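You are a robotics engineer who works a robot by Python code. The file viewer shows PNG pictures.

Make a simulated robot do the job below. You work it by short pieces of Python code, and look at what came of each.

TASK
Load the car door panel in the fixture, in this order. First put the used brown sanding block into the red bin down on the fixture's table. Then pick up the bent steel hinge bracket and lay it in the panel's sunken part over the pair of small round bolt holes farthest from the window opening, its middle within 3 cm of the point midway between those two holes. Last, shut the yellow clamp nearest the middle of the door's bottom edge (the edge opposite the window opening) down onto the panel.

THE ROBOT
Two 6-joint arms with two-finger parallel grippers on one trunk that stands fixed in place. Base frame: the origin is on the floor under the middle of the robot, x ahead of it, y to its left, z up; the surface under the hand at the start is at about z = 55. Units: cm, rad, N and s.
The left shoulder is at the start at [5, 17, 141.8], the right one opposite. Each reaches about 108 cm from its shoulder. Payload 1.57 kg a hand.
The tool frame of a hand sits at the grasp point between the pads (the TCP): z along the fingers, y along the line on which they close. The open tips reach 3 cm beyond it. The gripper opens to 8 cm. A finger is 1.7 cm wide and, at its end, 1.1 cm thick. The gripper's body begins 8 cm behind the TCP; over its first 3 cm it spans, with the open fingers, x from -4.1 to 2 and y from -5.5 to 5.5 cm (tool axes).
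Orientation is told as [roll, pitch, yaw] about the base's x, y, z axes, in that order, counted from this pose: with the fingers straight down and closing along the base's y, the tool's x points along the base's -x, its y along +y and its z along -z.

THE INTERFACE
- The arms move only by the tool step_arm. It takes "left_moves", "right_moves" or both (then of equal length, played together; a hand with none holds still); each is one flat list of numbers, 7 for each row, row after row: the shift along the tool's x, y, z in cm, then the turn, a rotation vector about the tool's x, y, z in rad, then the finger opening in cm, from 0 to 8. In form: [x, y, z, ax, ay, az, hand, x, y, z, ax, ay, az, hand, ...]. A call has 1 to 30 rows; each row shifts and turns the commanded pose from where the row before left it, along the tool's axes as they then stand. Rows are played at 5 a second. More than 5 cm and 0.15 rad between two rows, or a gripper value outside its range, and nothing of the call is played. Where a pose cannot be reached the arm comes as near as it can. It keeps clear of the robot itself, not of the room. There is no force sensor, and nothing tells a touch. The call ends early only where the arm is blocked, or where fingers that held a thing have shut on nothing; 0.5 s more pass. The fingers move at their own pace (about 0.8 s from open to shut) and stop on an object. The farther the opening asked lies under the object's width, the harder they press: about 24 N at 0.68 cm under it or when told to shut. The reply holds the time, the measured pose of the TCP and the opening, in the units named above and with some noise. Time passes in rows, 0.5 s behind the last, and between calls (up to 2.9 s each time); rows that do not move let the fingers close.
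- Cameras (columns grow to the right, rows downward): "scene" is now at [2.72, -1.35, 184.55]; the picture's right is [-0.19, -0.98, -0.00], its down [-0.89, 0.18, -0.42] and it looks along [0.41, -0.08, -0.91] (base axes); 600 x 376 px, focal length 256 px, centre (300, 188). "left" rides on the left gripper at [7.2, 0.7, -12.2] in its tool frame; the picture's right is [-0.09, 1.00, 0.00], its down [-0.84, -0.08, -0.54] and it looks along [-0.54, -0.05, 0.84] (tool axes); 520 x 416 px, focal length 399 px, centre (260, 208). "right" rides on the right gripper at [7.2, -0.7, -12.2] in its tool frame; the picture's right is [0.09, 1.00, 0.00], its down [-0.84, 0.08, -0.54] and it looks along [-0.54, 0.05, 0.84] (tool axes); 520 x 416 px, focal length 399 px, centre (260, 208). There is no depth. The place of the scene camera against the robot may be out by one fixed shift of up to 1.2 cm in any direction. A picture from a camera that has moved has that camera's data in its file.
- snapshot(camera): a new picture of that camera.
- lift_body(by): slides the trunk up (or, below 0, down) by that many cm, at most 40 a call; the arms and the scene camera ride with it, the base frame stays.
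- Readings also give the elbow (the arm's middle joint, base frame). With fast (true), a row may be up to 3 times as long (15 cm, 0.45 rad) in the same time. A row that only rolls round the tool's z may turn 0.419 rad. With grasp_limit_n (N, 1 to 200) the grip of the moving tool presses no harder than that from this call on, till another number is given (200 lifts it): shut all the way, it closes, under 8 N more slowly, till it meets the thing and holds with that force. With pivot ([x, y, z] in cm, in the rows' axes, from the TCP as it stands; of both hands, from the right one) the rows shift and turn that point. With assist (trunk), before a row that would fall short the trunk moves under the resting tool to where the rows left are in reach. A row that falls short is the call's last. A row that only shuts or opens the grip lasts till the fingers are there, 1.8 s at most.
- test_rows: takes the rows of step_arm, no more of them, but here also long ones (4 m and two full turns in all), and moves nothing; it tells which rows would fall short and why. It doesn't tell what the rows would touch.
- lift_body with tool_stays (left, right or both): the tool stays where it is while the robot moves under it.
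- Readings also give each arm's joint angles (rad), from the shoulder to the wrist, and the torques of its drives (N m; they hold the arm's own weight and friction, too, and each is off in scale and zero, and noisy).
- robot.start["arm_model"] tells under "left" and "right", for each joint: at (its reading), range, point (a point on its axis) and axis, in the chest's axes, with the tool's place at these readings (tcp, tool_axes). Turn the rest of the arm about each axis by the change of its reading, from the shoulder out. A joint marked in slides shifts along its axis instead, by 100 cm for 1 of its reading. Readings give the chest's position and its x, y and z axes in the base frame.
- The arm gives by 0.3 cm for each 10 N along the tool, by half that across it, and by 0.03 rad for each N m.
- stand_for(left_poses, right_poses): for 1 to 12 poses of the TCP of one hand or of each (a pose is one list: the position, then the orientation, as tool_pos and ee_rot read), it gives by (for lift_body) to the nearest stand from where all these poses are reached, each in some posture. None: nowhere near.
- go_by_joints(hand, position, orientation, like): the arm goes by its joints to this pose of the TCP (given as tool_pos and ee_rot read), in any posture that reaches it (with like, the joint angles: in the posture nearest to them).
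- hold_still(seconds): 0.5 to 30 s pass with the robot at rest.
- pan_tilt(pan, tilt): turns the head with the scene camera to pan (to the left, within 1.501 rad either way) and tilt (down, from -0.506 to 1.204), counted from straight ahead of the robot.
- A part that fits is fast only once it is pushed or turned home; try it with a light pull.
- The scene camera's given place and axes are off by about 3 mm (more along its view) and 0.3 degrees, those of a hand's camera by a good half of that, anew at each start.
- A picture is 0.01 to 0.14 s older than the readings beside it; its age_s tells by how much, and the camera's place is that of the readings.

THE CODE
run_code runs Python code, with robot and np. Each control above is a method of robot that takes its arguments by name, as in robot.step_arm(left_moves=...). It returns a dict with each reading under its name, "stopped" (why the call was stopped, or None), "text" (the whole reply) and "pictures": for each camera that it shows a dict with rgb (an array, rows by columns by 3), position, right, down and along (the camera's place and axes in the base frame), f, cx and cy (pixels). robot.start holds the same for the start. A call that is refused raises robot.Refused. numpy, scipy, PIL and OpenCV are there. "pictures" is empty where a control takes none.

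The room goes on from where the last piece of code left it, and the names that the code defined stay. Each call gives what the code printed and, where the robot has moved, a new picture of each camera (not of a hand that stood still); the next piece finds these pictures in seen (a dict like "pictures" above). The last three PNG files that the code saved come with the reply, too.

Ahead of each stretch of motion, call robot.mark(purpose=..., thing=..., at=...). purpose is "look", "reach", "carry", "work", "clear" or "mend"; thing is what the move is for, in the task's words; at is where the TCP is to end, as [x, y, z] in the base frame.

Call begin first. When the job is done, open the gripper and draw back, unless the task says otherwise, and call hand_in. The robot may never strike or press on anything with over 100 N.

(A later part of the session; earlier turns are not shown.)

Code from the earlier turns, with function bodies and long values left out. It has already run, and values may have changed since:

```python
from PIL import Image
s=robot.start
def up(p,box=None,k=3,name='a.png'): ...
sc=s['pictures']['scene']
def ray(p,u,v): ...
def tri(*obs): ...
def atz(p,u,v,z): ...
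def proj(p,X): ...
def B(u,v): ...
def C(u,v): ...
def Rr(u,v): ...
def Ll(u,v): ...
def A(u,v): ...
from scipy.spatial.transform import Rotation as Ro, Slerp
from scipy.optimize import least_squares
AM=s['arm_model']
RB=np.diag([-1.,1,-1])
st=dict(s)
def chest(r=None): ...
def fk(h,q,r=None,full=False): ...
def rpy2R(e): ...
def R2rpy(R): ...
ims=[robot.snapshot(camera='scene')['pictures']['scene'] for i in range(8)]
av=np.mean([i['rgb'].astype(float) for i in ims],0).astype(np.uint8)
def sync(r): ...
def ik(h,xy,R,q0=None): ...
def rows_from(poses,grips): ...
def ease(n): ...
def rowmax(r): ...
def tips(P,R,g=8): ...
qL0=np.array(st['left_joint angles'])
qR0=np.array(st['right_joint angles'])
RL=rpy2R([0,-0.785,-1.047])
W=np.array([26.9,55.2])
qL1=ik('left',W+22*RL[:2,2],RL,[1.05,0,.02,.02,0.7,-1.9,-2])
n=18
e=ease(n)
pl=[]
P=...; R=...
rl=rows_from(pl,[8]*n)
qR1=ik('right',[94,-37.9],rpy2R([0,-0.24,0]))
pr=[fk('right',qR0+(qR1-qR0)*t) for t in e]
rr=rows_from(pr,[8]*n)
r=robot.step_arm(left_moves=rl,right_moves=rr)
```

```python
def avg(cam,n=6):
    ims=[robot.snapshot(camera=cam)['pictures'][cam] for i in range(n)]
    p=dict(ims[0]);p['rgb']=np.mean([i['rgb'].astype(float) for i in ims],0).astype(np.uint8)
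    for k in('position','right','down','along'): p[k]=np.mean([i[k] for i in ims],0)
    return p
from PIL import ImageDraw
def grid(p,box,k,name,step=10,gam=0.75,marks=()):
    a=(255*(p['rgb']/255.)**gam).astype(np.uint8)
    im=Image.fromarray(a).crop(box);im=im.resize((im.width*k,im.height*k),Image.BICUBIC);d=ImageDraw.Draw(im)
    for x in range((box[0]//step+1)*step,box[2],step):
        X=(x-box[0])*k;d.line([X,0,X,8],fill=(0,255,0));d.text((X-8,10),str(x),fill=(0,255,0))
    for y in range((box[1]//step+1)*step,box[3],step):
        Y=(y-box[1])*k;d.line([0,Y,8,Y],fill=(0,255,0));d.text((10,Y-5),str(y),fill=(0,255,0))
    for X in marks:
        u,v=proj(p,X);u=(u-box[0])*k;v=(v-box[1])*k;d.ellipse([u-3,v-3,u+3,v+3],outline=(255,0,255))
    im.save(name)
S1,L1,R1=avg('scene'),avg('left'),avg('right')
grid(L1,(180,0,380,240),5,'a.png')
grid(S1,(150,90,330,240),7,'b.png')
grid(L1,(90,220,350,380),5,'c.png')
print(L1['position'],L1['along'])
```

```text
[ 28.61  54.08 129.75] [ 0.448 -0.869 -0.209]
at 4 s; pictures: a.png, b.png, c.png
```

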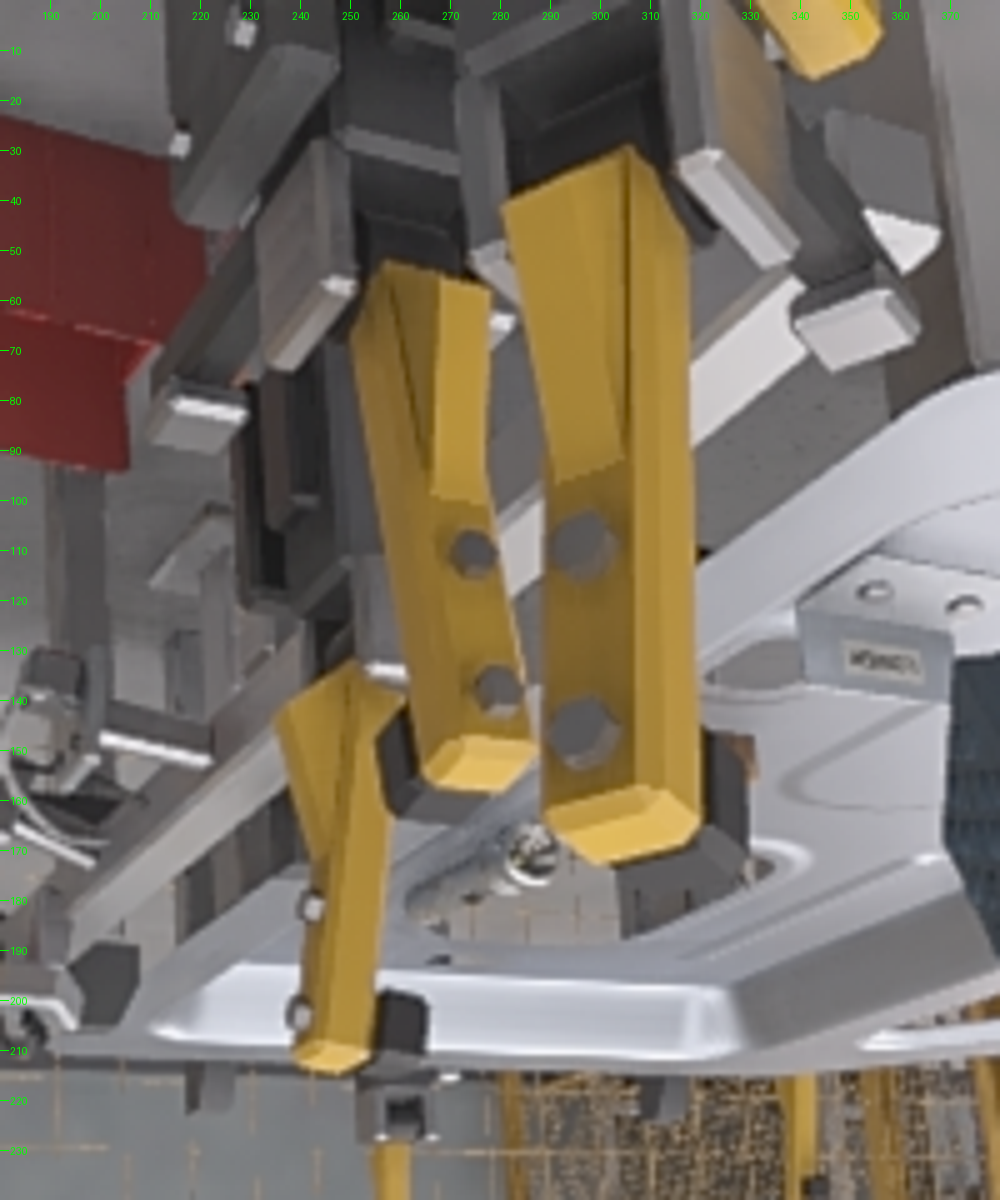

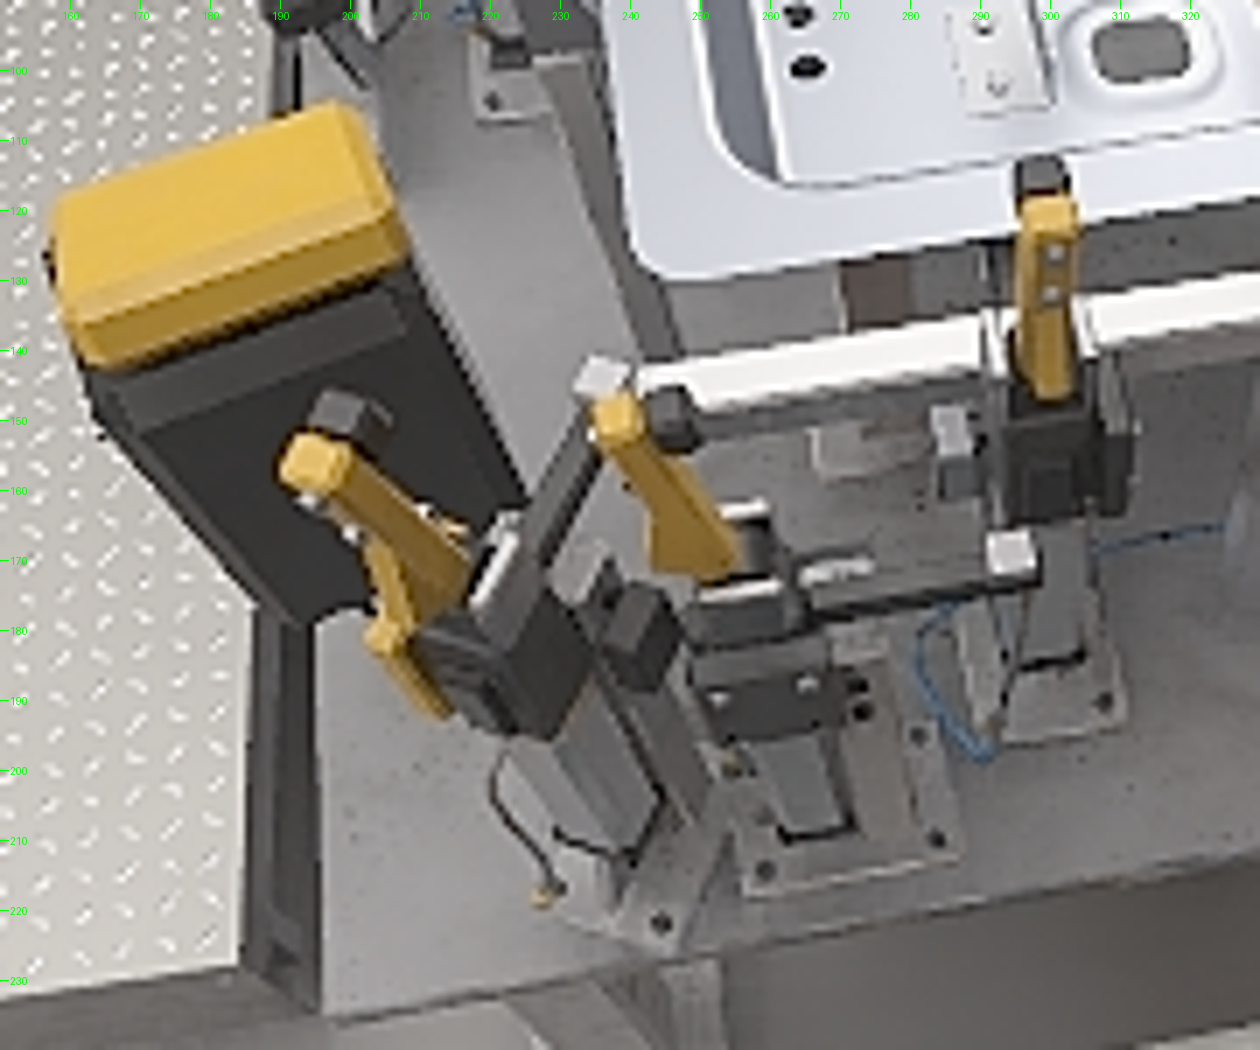

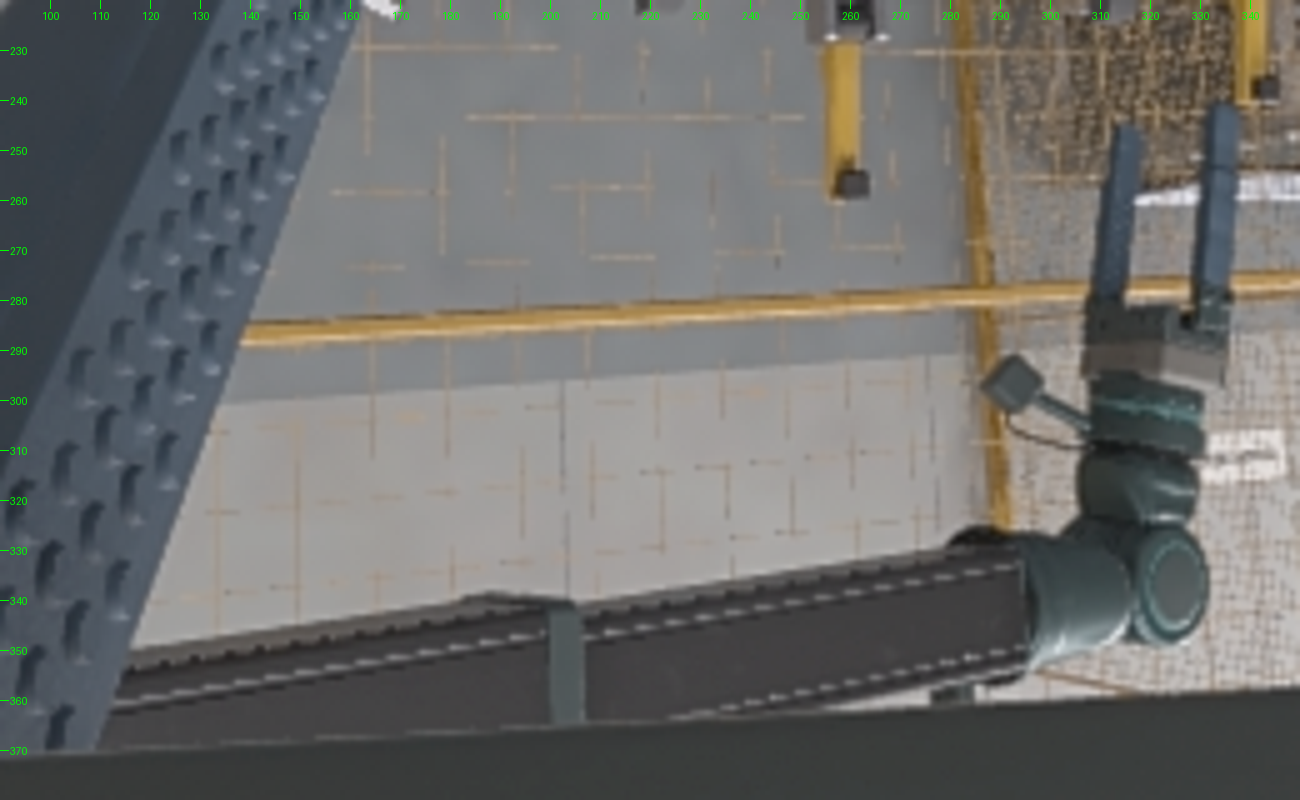

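```python
print('mid top',tri((S1,300,120),(L1,246.5,211.3)),'bolts',tri((S1,300.7,126.3),(L1,239.7,203)),tri((S1,300.2,132),(L1,242.2,181)))
print('pad',tri((S1,298.6,114.5),(L1,260,208)))
print('rib',tri((S1,299.7,146.8),(L1,235.3,142.5)))
print('2nd top',tri((S1,238,149),(L1,276,152.5)),'3rd',tri((S1,194.5,155.3),(L1,304,165)))
def onplane(p,u,v,X,nrm):
    o,d=ray(p,u,v);nrm=np.array(nrm,float);return (o+d*((np.array(X)-o)@nrm)/(d@nrm)).round(2)
P,R,pts=fk('right',st['right_joint angles'],full=True)
ax=(pts[5]-pts[1]);ax/=np.linalg.norm(ax);nl=np.cross([0,0,1],ax)
for uv,w in [((203,341),3.6),((250,337),3),((294,330),3),((294,352),3),((250,359.5),3),((140,354),3.6),((288,325.5),-3),((324,336.5),3.5),((293,291),0),((286,297),0)]:
    X=onplane(L1,*uv,pts[1]+nl*w,nl);print(uv,X,'r',((X-pts[1])@ax).round(1),'dz',(X[2]-pts[1][2]).round(1))
for uv in [(246,211),(254,199),(265,200),(265,210),(251,133),(260,141),(246,125),(235,142),(228,120),(228,78),(257,134)]:
    print(uv,onplane(L1,*uv,[0,-12,0],[0,1,0]))
grid(S1,(340,80,520,220),7,'a.png')
grid(L1,(100,0,260,220),5,'b.png')
grid(R1,(200,0,520,220),4,'c.png')
```

```text
mid top (array([ 59.93, -12.51, 114.41]), [0.09, 0.09]) bolts (array([ 58.56, -12.46, 112.83]), [0.16, 0.16]) (array([ 59.39, -12.47, 108.51]), [0.13, 0.13])
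pad (array([ 62.94, -12.62, 113.69]), [0.04, 0.04])
rib (array([ 58.18, -12.02, 100.98]), [0.2, 0.2])
2nd top (array([ 54.29,  10.01, 111.38]), [0.05, 0.05]) 3rd (array([ 50.19,  22.36, 117.54]), [0.03, 0.03])
(203, 341) [ 54.82 -25.6  138.12] r 50.5 dz -3.7
(250, 337) [ 66.74 -29.17 138.87] r 62.9 dz -3.0
(294, 330) [ 80.01 -32.46 138.89] r 76.6 dz -2.9
(294, 352) [ 79.4  -32.31 143.86] r 76.0 dz 2.0
(250, 359.5) [ 66.36 -29.08 143.49] r 62.5 dz 1.7
(140, 354) [ 42.1  -22.44 138.67] r 37.4 dz -3.2
(288, 325.5) [ 82.34 -39.22 138.32] r 80.5 dz -3.5
(324, 336.5) [ 89.84 -34.38 141.58] r 86.6 dz -0.3
(293, 291) [ 82.97 -36.29 129.7 ] r 80.4 dz -12.1
(286, 297) [ 80.38 -35.65 131.05] r 77.7 dz -10.8
(246, 211) [ 59.68 -12.   114.52]
(254, 199) [ 61.52 -12.   112.14]
(265, 200) [ 63.86 -12.   112.24]
(265, 210) [ 63.7  -12.   114.21]
(251, 133) [ 61.87 -12.    98.7 ]
(260, 141) [ 63.74 -12.   100.17]
(246, 125) [ 60.89 -12.    97.13]
(235, 142) [ 58.3  -12.   100.99]
(228, 120) [ 57.11 -12.    96.6 ]
(228, 78) [ 57.63 -12.    87.56]
(257, 134) [ 63.19 -12.    98.75]
at 4 s; pictures: a.png, b.png, c.png
```

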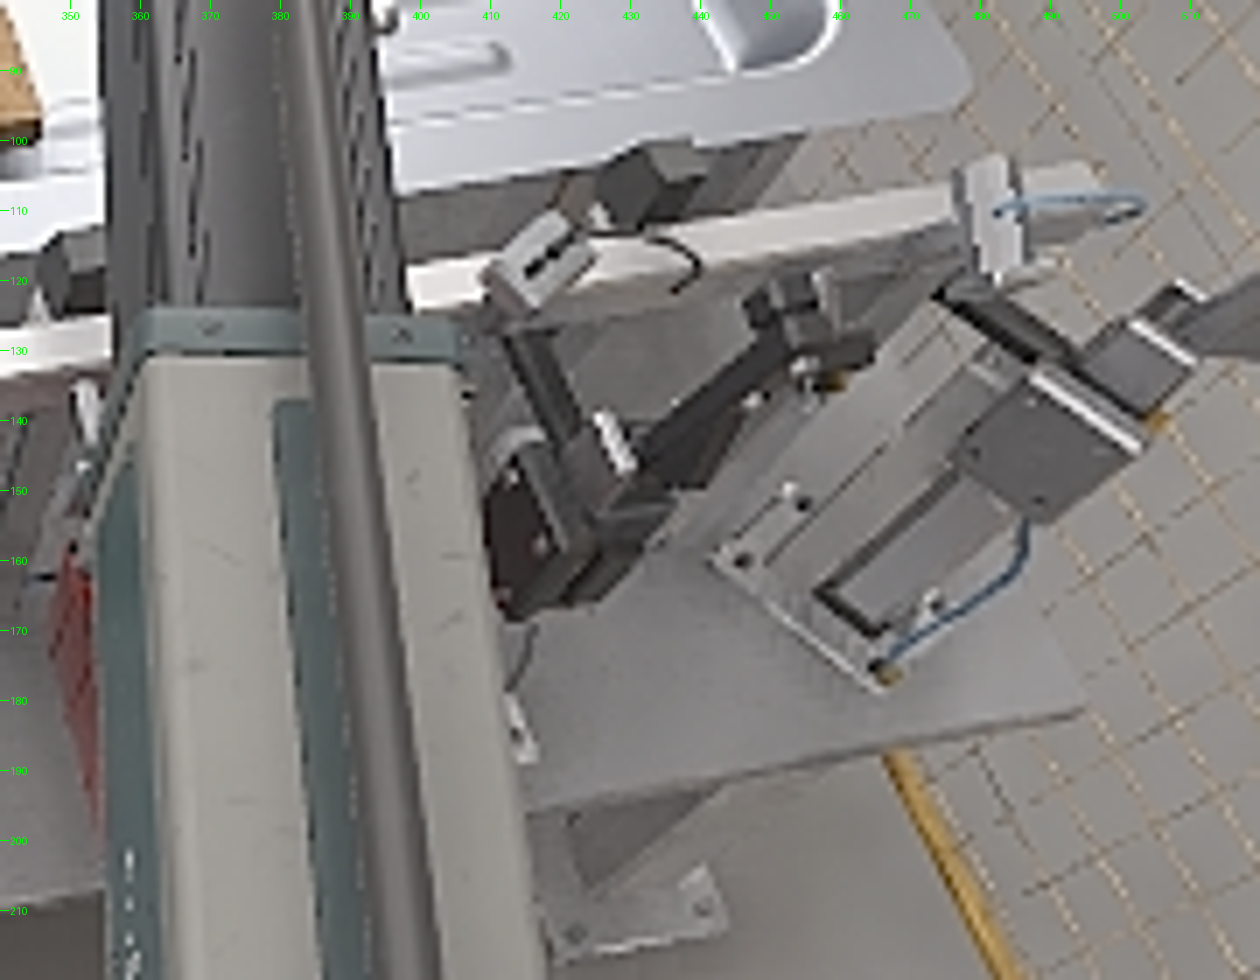

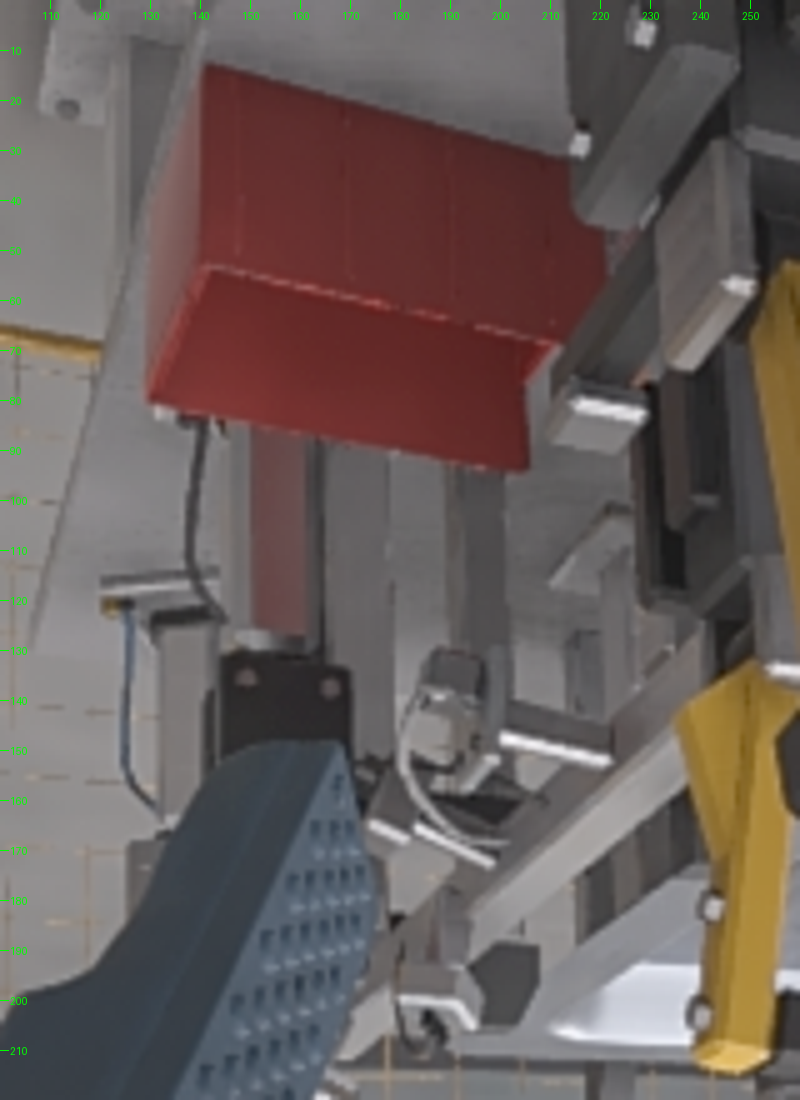

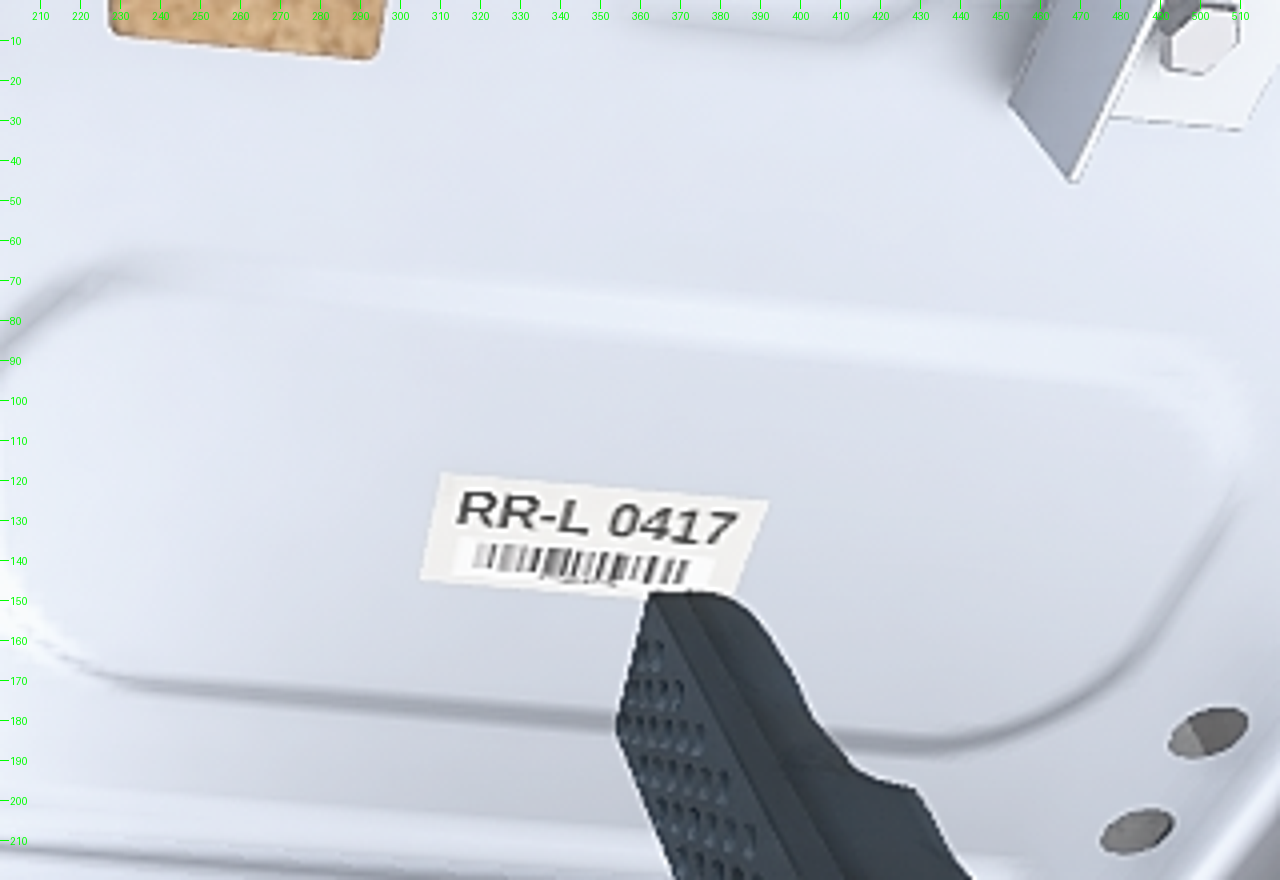

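```python
print('block far',tri(Rr(785,803),(R1,294.3,15.2)),tri(Rr(680,797),(R1,227.3,8.6)))
print('holes',tri(Ll(407,805),(R1,502.2,183)),tri(Ll(424,858),(R1,484.3,207.8)))
print('bolt',tri(Ll(57,536),(R1,501.5,10),(L1,373,121)),'corner',tri(Ll(125,562),(R1,510,32.4)))
print('flange top far',tri(B(534,588),(R1,468,45.3)))
print('flange near top',onplane(L1,341,135,[0,-18,0],[0,1,0]),onplane(L1,339.5,120.5,[0,-18,0],[0,1,0]))
print('bin bottom near-left',tri(C(765,880),(L1,140.5,13)))
print('bin top near-left',tri(C(790,815),(L1,141,53)))
for z in (66,67,68): print(z,atz(L1,141,53,z),atz(L1,129.5,80,z),atz(L1,205.5,94,z),atz(L1,211,68.5,z))
print('T1',onplane(L1,200,147.5,[0,-36.8,0],[0,1,0]),onplane(L1,222,152,[0,-36.8,0],[0,1,0]),'sensor',onplane(L1,183,147,[0,-36.8,0],[0,1,0]),onplane(L1,185,131,[0,-36.8,0],[0,1,0]),'cable',onplane(L1,180,150,[0,-39,0],[0,1,0]))
for z in (90,94): print('cable',atz(*C(725,505),z),atz(*C(790,492),z),atz(*C(965,410),z),'T2',atz(*Rr(337,8),z),atz(*Rr(437,12),z), atz(*Rr(435,125),z),atz(*Rr(590,3),z))
print('grey clamp bolts',tri((S1,417.3,158),(L1,149,135)),tri((S1,413.4,148),(L1,166,137.5)),'corner',tri((S1,413,168.5),(L1,144,131)))
```

```text
block far (array([ 98.37, -35.  ,  92.16]), [0.01, 0.01]) (array([ 98.33, -41.12,  92.25]), [0.02, 0.02])
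holes (array([119.34,  -2.48,  88.56]), [0.05, 0.05]) (array([124.4 ,  -2.49,  88.57]), [0.07, 0.07])
bolt (array([ 97.05, -15.06,  89.85]), [0.18, 0.2, 0.37]) corner (array([ 99.17, -12.82,  89.09]), [0.06, 0.06])
flange top far (array([ 99.23, -18.5 ,  92.98]), [0.01, 0.01])
flange near top [ 89.39 -18.    93.38] [ 89.47 -18.    89.56]
bin bottom near-left (array([ 45.92, -40.51,  55.02]), [0.17, 0.17])
bin top near-left (array([ 45.7 , -39.49,  67.5 ]), [0.24, 0.24])
66 [ 46.36 -41.9   66.  ] [ 45.68 -56.38  66.  ] [ 69.26 -57.13  66.  ] [ 65.97 -42.64  66.  ]
67 [ 46.08 -40.4   67.  ] [ 45.41 -54.65  67.  ] [ 68.62 -55.39  67.  ] [ 65.39 -41.12  67.  ]
68 [ 45.8  -38.89  68.  ] [ 45.14 -52.92  68.  ] [ 67.98 -53.65  68.  ] [ 64.8 -39.6  68. ]
T1 [ 59.71 -36.8   92.75] [ 65.6  -36.8   93.37] sensor [ 55.32 -36.8   93.08] [ 55.97 -36.8   88.78] cable [ 55.17 -39.    93.08]
cable [ 55.32 -33.9   90.  ] [ 55.43 -37.57  90.  ] [ 58.65 -48.54  90.  ] T2 [ 59.49 -58.21  90.  ] [ 59.28 -54.49  90.  ] [ 63.33 -54.66  90.  ] [ 58.45 -48.79  90.  ]
cable [ 53.1  -32.52  94.  ] [ 53.2  -36.03  94.  ] [ 56.28 -46.54  94.  ] T2 [ 59.   -57.13  94.  ] [ 58.81 -53.77  94.  ] [ 62.47 -53.92  94.  ] [ 58.05 -48.61  94.  ]
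grey clamp bolts (array([ 54.85, -69.85,  77.32]), [1.15, 1.15]) (array([ 60.49, -70.03,  77.5 ]), [1.22, 1.22]) corner (array([ 51.33, -66.1 ,  77.14]), [0.22, 0.22])
at 4 s; pictures: none, as the robot has not moved
```

```python
robot.mark(purpose='reach',thing='used brown sanding block',at=[93,-38.1,92.5])
r=robot.lift_body(by=-21);sync(r);print(r['text'])
S2,L2,R2=avg('scene'),avg('left'),avg('right')
grid(R2,(100,0,420,260),4,'a.png')
```

```text
clock: 7.1
left_tool_pos: [34.88, 41.81, 105.11]
left_ee_rot: [0.004, -0.786, -1.048]
left_grip_width: 8.03
left_joint angles: [1.051, 0.0, 0.005, 0.035, 0.717, -1.932, -1.96]
left_joint torques: [-0.19, 0.11, -0.19, -0.21, 0.37, -0.29, 0.01]
left_elbow: [21.8, 46.32, 120.72]
right_tool_pos: [94.12, -37.86, 99.2]
right_ee_rot: [-0.001, -0.24, -0.003]
right_grip_width: 8.0
right_joint angles: [0.244, 0.0, 0.227, 0.236, 0.058, -1.337, -0.248]
right_joint torques: [0.13, -0.1, 0.19, 0.27, 0.04, 0.13, -0.01]
right_elbow: [79.3, -35.86, 120.67]
trunk travel left (down, up): [-71.3, 25.7]
chest position: [0.1, 0.02, 120.87]
chest axes: [[1.0, 0.0, -0.0012], [0.0, 1.0, -0.0002], [0.0012, 0.0002, 1.0]]
head pan, tilt: [-0.194, 1.136]
at 7 s; pictures: scene, right, left, a.png
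```

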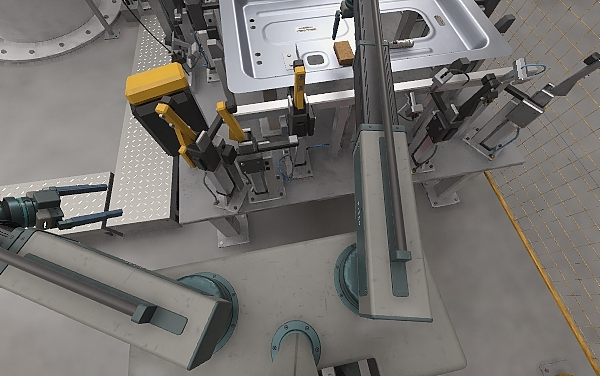

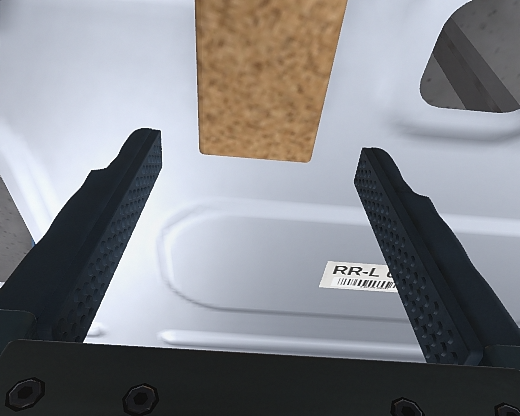

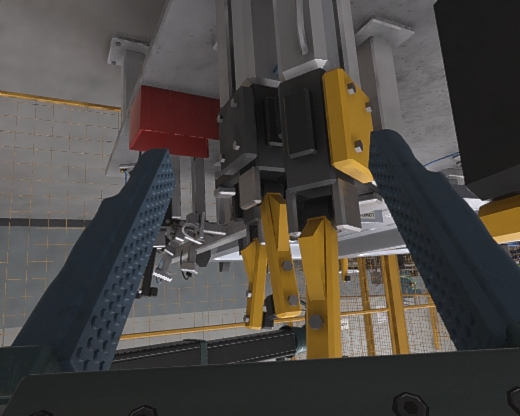

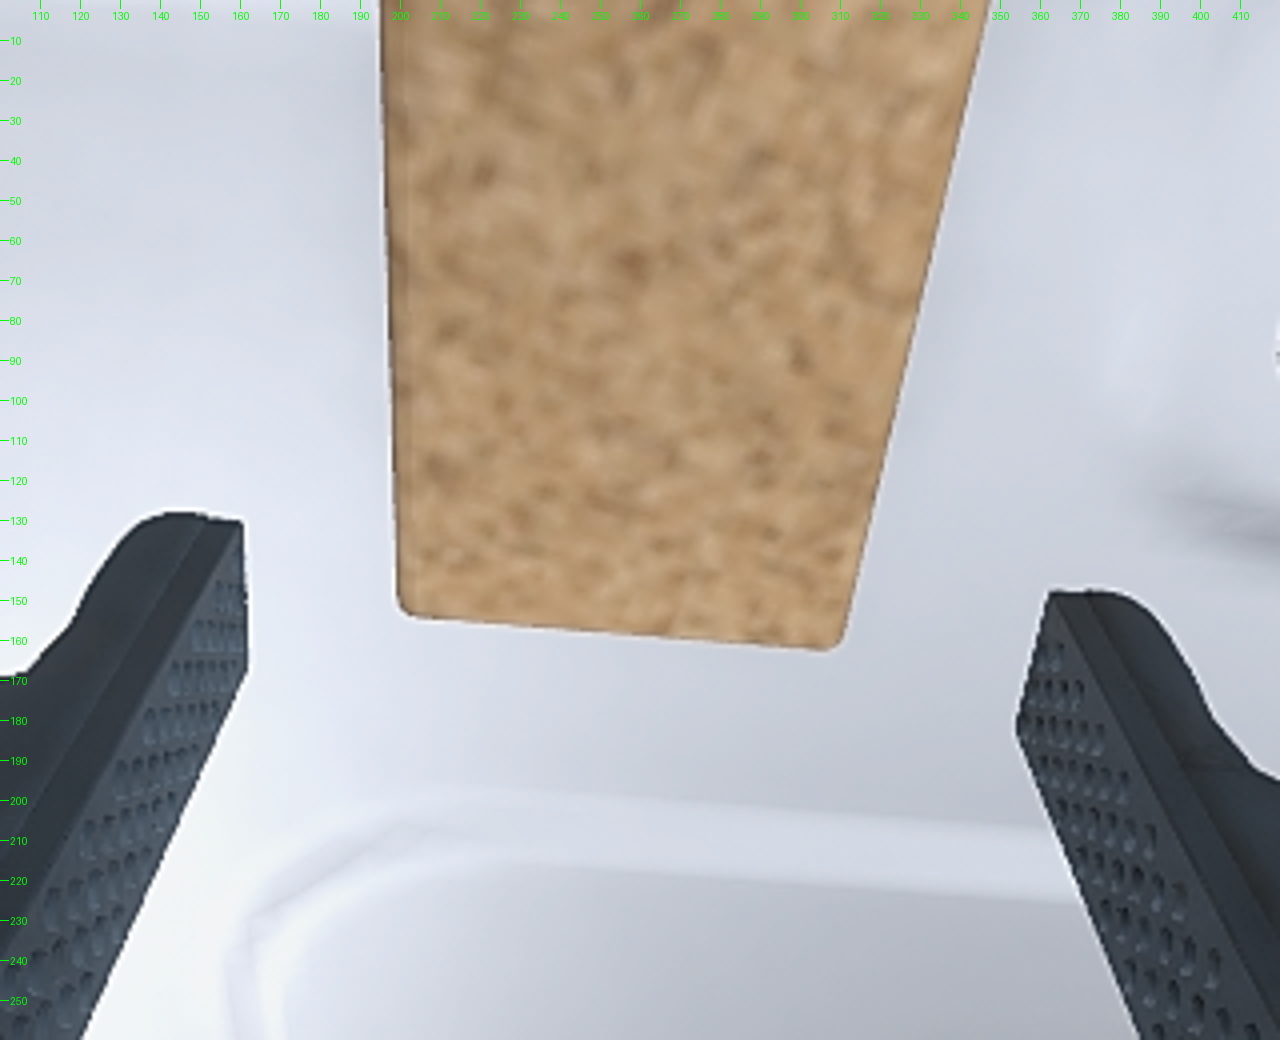

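```python
print(tri(Rr(785,803),(R1,294.3,15.2),(R2,310,162.8)),tri(Rr(680,797),(R1,227.3,8.6),(R2,199.3,153.6)))
print(tri((R1,294.3,15.2),(R2,310,162.8)),tri((R1,227.3,8.6),(R2,199.3,153.6)))
for z in (91.6,92.2): print(atz(R2,347,0,z),atz(R2,195,0,z),atz(R2,310,162.8,z),atz(R2,199.3,153.6,z),atz(*Rr(697,655),z),atz(*Rr(817,660),z))
Pm=np.array(st['right_tool_pos']);Rm=rpy2R(st['right_ee_rot'])
print([proj(R2,Pm+Rm@np.array([sx*.85,sy*4,3])) for sx in(1,-1) for sy in (-1,1)])
grid(S2,(240,30,380,160),8,'a.png')
grid(L2,(110,70,290,340),4,'b.png')
```

```text
(array([ 98.37, -35.  ,  92.27]), [0.09, 0.04, 0.12]) (array([ 98.33, -41.13,  92.34]), [0.08, 0.02, 0.09])
(array([ 98.17, -35.06,  92.71]), [0.0, 0.0]) (array([ 98.2 , -41.11,  92.64]), [0.01, 0.01])
[ 90.13 -34.82  91.6 ] [ 90.72 -41.23  91.6 ] [ 99.08 -34.82  91.6 ] [ 99.06 -41.26  91.6 ] [ 88.24 -41.29  91.6 ] [ 88.   -34.96  91.6 ]
[ 89.94 -34.95  92.2 ] [ 90.51 -41.14  92.2 ] [ 98.59 -34.94  92.2 ] [ 98.56 -41.17  92.2 ] [ 87.74 -41.37  92.2 ] [ 87.5  -35.14  92.2 ]
[array([167.1, 124.4]), array([360.9, 140.9]), array([168.5, 162.1]), array([352.2, 176.9])]
at 7 s; pictures: a.png, b.png
```

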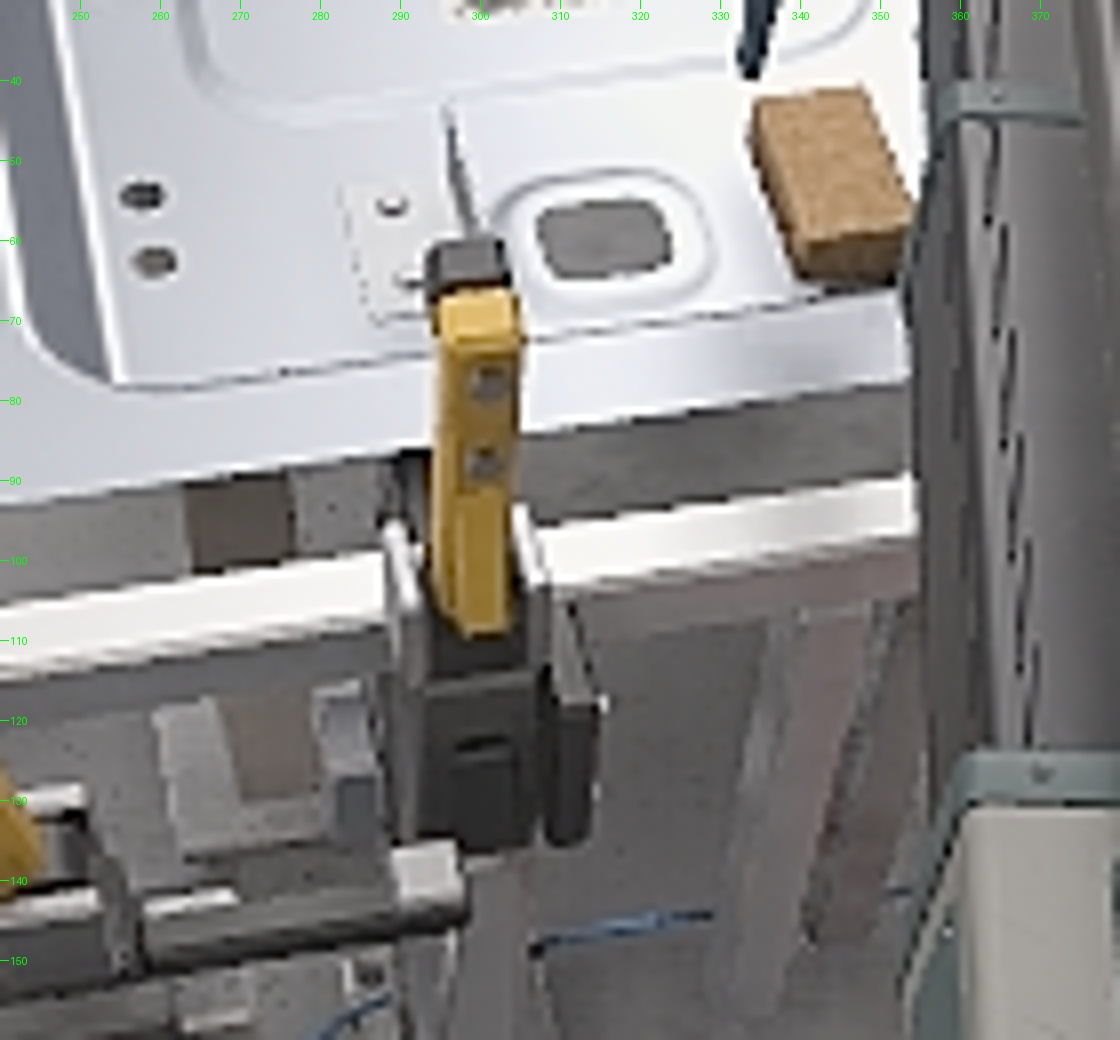

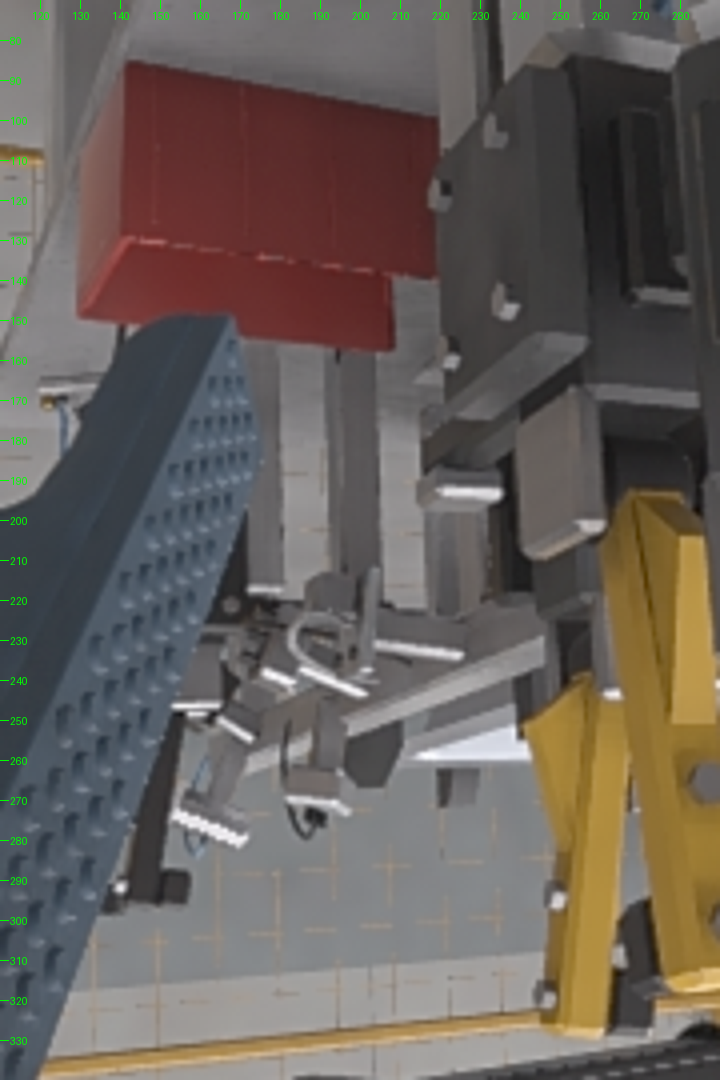

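```python
robot.mark(purpose='reach',thing='used brown sanding block',at=[94.1,-37.9,92.5])
r=robot.lift_body(by=-6.7);sync(r);print(r['stopped'],r['right_tool_pos'])
r=robot.step_arm(right_moves=[0,0,0,0,0,0,0]);sync(r);print(r['text'])
```

```text
None [94.08, -37.82, 92.66]
clock: 9.9
left_tool_pos: [34.86, 41.65, 98.43]
left_ee_rot: [0.005, -0.785, -1.047]
left_grip_width: 8.03
left_joint angles: [1.049, 0.0, 0.005, 0.035, 0.716, -1.93, -1.96]
left_joint torques: [0.04, 0.1, -0.26, -0.25, 0.43, -0.35, 0.01]
left_elbow: [21.88, 46.45, 114.02]
right_tool_pos: [94.11, -37.79, 92.67]
right_ee_rot: [-0.003, -0.24, -0.003]
right_grip_width: 6.08
right_joint angles: [0.244, 0.0, 0.227, 0.236, 0.058, -1.337, -0.246]
right_joint torques: [-0.48, -0.08, -0.36, -0.2, 0.08, 0.17, 0.0]
right_elbow: [79.14, -35.51, 114.11]
right joints allow a turn about the tool's z of: [3.142, -2.618]
trunk travel left (down, up): [-64.6, 32.4]
chest position: [0.13, 0.03, 113.99]
chest axes: [[1.0, 0.0, -0.0012], [0.0, 1.0, -0.0002], [0.0012, 0.0002, 1.0]]
head pan, tilt: [-0.194, 1.136]
at 10 s; pictures: scene, right, left
```

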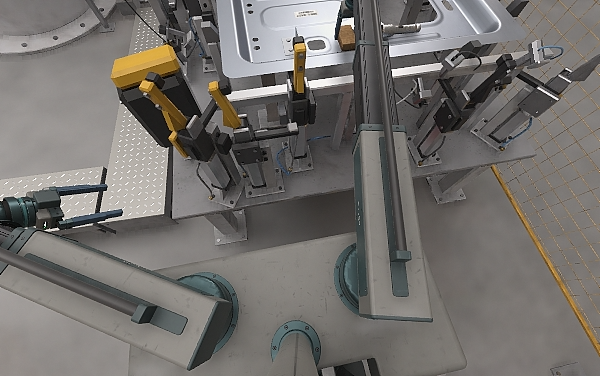

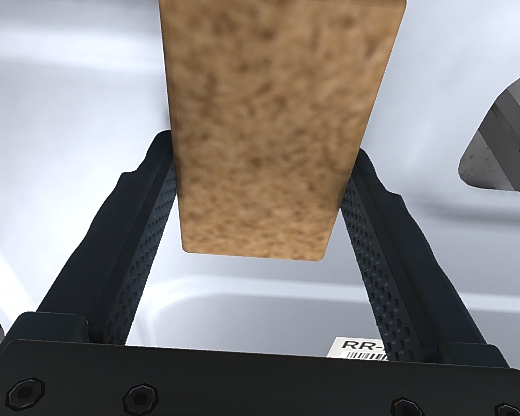

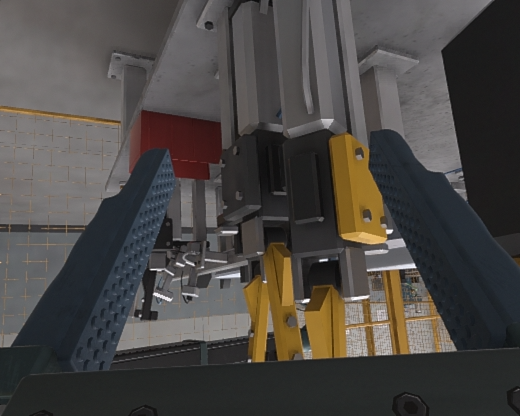

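```python
def cur(h): return fk(h,st[h+'_joint angles'])
def line(h,xy,rpy,g,n=None,step=3.5,q0=None):
    q=np.array(st[h+'_joint angles'] if q0 is None else q0,float);Pa,Ra=fk(h,q);Rb=rpy2R(rpy)
    if n is None: n=int(max(2,np.ceil(np.linalg.norm(np.array(xy)-Pa[:2])/step),np.ceil(Ro.from_matrix(Ra.T@Rb).magnitude()/0.1)))
    sl=Slerp([0,1],Ro.from_matrix([Ra,Rb]));ps=[(Pa,Ra)]
    for t in ease(n)[1:]:
        q=ik(h,Pa[:2]+(np.array(xy)-Pa[:2])*t,sl(min(t,1)).as_matrix(),q);ps.append(fk(h,q))
    return rows_from(ps,[g]*n),q,ps
robot.mark(purpose='carry',thing='used brown sanding block',at=[54.5,-47.5,59.8])
r=robot.lift_body(by=14);sync(r);print(r['stopped'],r['right_tool_pos'],r['right_grip_width'])
assert r['right_grip_width']>5.5
rr,q,ps=line('right',[49.3,-47.5],[0,-0.24,0],0);print(q,rowmax(rr))
t=robot.test_rows(right_moves=rr)['text'];print(t)
if 'every row' in t:
    r=robot.step_arm(right_moves=rr);sync(r);print(r['text'])
```

```text
None [94.28, -37.85, 106.59] 6.08
[ 0.666  0.     0.048  0.048  0.15  -1.383 -0.68 ] (14, np.float64(4.07), np.float64(0.0))
every row is in reach
clock: 15.4
left_tool_pos: [34.85, 41.69, 112.55]
left_ee_rot: [0.005, -0.785, -1.047]
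left_grip_width: 8.03
left_joint angles: [1.049, 0.0, 0.005, 0.035, 0.716, -1.93, -1.96]
left_joint torques: [0.05, 0.12, -0.1, 0.01, 0.43, -0.34, 0.01]
left_elbow: [22.02, 46.76, 128.16]
right_tool_pos: [49.33, -47.65, 106.72]
right_ee_rot: [-0.001, -0.241, 0.005]
right_grip_width: 6.08
right_joint angles: [0.667, 0.0, 0.045, 0.052, 0.152, -1.384, -0.688]
right_joint torques: [-0.46, -0.08, 0.25, 0.29, 0.12, 0.16, 0.02]
right_elbow: [35.98, -41.62, 128.25]
right joints allow a turn about the tool's z of: [0.0, 0.0]
trunk travel left (down, up): [-78.6, 18.4]
chest position: [-0.07, 0.01, 128.17]
chest axes: [[1.0, 0.0, -0.0007], [0.0, 1.0, 0.0], [0.0007, 0.0, 1.0]]
head pan, tilt: [-0.194, 1.136]
at 15 s; pictures: scene, right, left
```

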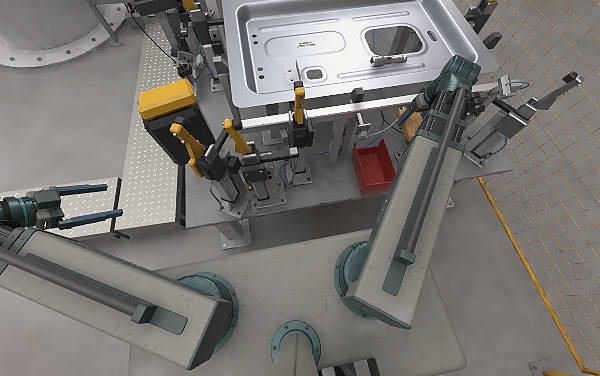

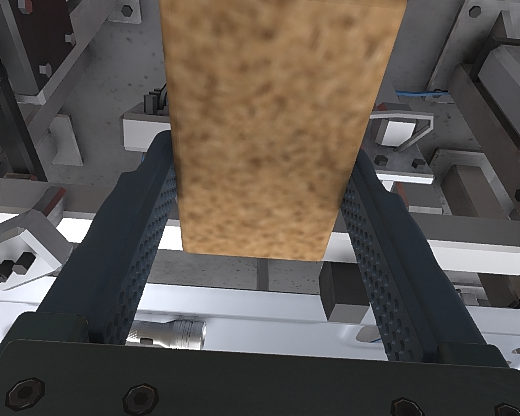

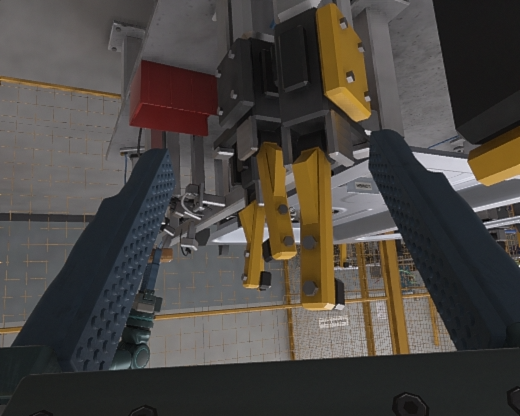

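```python
S3,L3,R3=avg('scene'),avg('left'),avg('right')
grid(S3,(335,90,445,205),9,'a.png',marks=[(45.7,-39.6,67.5),(45.3,-54,67.5),(68.3,-54.5,67.5),(45.9,-40.5,55)])
grid(L3,(110,40,250,280),4,'b.png')
for z in (91,93): print(z,[atz(R3,*uv,z) for uv in [(433,117),(395,105),(145,92),(124,120),(124,150),(433,180)]])
```

```text
91 [array([ 55.07, -34.58,  91.  ]), array([ 54.38, -37.72,  91.  ]), array([ 55.31, -55.86,  91.  ]), array([ 57.91, -57.74,  91.  ]), array([ 60.87, -58.18,  91.  ]), array([ 61.16, -32.02,  91.  ])]
93 [array([ 53.85, -35.66,  93.  ]), array([ 53.22, -38.56,  93.  ]), array([ 54.07, -55.29,  93.  ]), array([ 56.47, -57.02,  93.  ]), array([ 59.2 , -57.42,  93.  ]), array([ 59.47, -33.3 ,  93.  ])]
at 15 s; pictures: a.png, b.png
```

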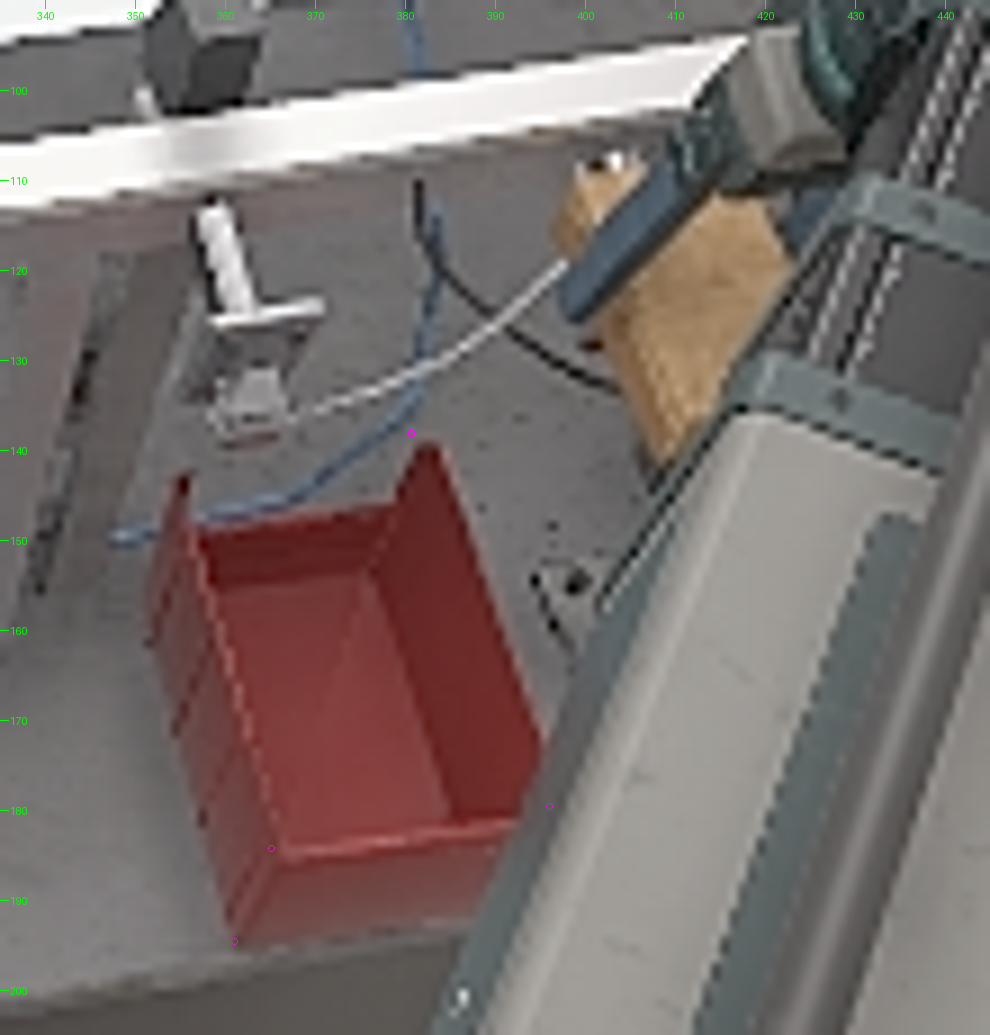

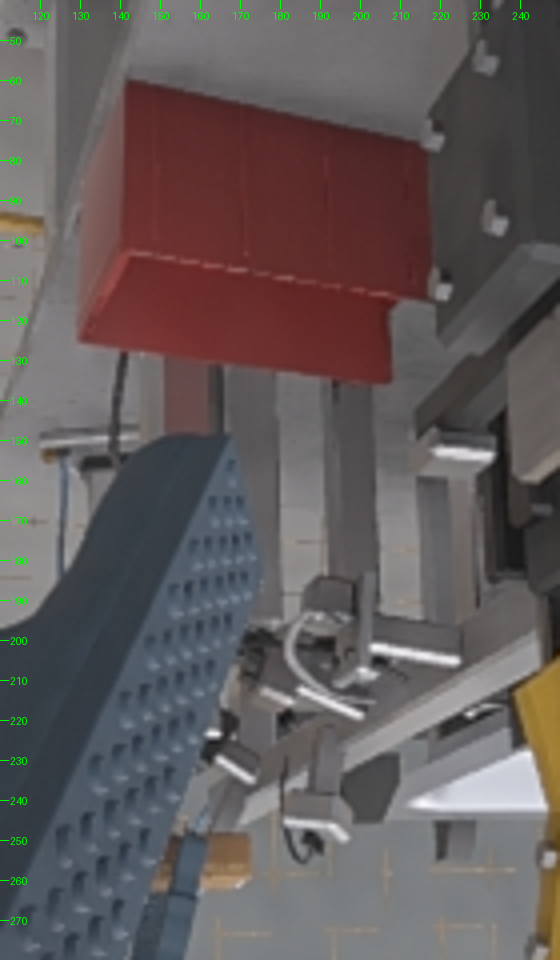

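```python
robot.mark(purpose='carry',thing='used brown sanding block',at=[54.3,-47.3,59.8])
r=robot.lift_body(by=-33);sync(r);print(r['stopped'],r['right_tool_pos'],r['right_grip_width'])
assert r['stopped'] is None and r['right_grip_width']>5.5
rr,q,ps=line('right',[54.3,-47.3],[0,-0.22,0],0,n=3);print(q,rowmax(rr))
r=robot.step_arm(right_moves=rr);sync(r);print(r['text'])
```

```text
None [49.2, -47.78, 73.74] 6.08
[ 0.596  0.     0.07   0.07   0.125 -1.39  -0.607] (3, np.float64(2.14), np.float64(0.009))
clock: 20.9
left_tool_pos: [34.76, 41.63, 79.44]
left_ee_rot: [0.005, -0.787, -1.048]
left_grip_width: 8.03
left_joint angles: [1.049, 0.0, 0.005, 0.035, 0.717, -1.93, -1.96]
left_joint torques: [0.06, 0.11, 0.04, -0.03, 0.43, -0.35, 0.0]
left_elbow: [22.1, 46.61, 95.14]
right_tool_pos: [54.51, -47.13, 73.44]
right_ee_rot: [0.003, -0.223, -0.002]
right_grip_width: 6.08
right_joint angles: [0.593, 0.0, 0.066, 0.073, 0.129, -1.386, -0.606]
right_joint torques: [0.46, -0.09, -0.17, -0.14, 0.21, 0.28, -0.04]
right_elbow: [41.66, -41.72, 95.08]
right joints allow a turn about the tool's z of: [3.491, -2.269]
trunk travel left (down, up): [-45.6, 51.4]
chest position: [0.07, -0.03, 95.07]
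chest axes: [[1.0, 0.0, -0.0007], [0.0, 1.0, -0.0001], [0.0007, 0.0001, 1.0]]
head pan, tilt: [-0.194, 1.136]
at 21 s; pictures: scene, right, left
```

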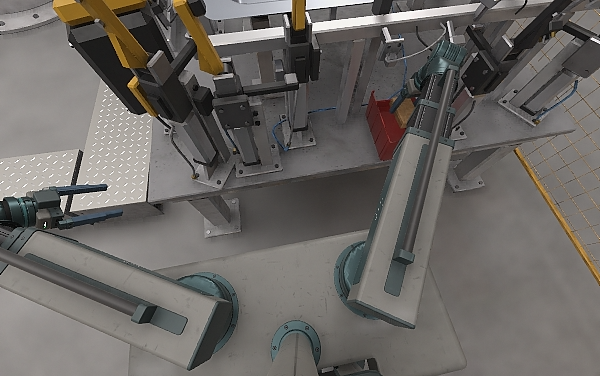

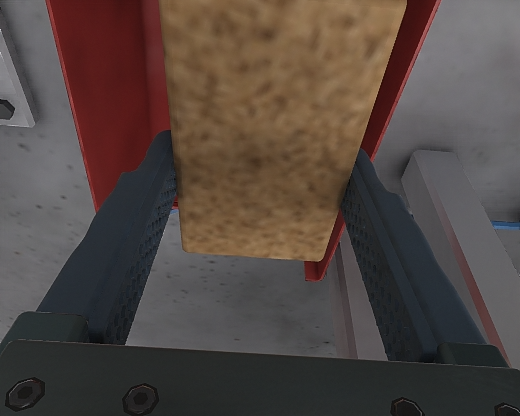

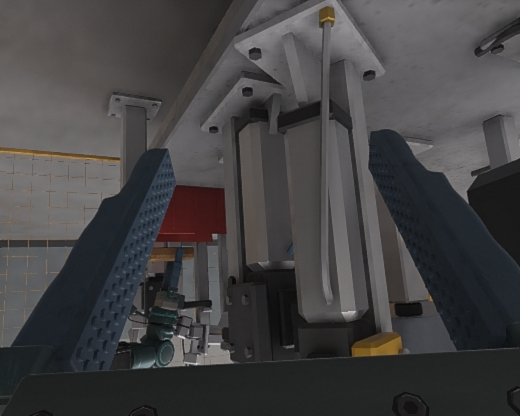

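```python
S4,L4,R4=avg('scene'),avg('left'),avg('right')
print([atz(R4,*uv,67.4) for uv in [(48,0),(95,208),(438,0),(375,157),(321,280)]])
print(tri((R4,321,280),Rr(703,152)))
grid(L4,(110,170,240,375),5,'a.png',gam=0.55,marks=[(45.7,-39.6,67.5),(45.3,-54,67.5),(68.3,-54.5,67.5)])
grid(S4,(350,10,490,180),6,'b.png',marks=[(45.7,-39.6,67.5),(45.3,-54,67.5),(68.3,-54.5,67.5),(45.9,-40.5,55)])
print(R4['position'])
```

```text
[array([ 50.99, -55.85,  67.4 ]), array([ 62.66, -56.42,  67.4 ]), array([ 49.57, -40.9 ,  67.4 ]), array([ 57.2 , -41.06,  67.4 ]), array([ 68.49, -41.63,  67.4 ])]
(array([ 68.13, -42.04,  67.7 ]), [0.31, 0.31])
[ 44.83 -47.83  83.85]
at 21 s; pictures: a.png, b.png
```

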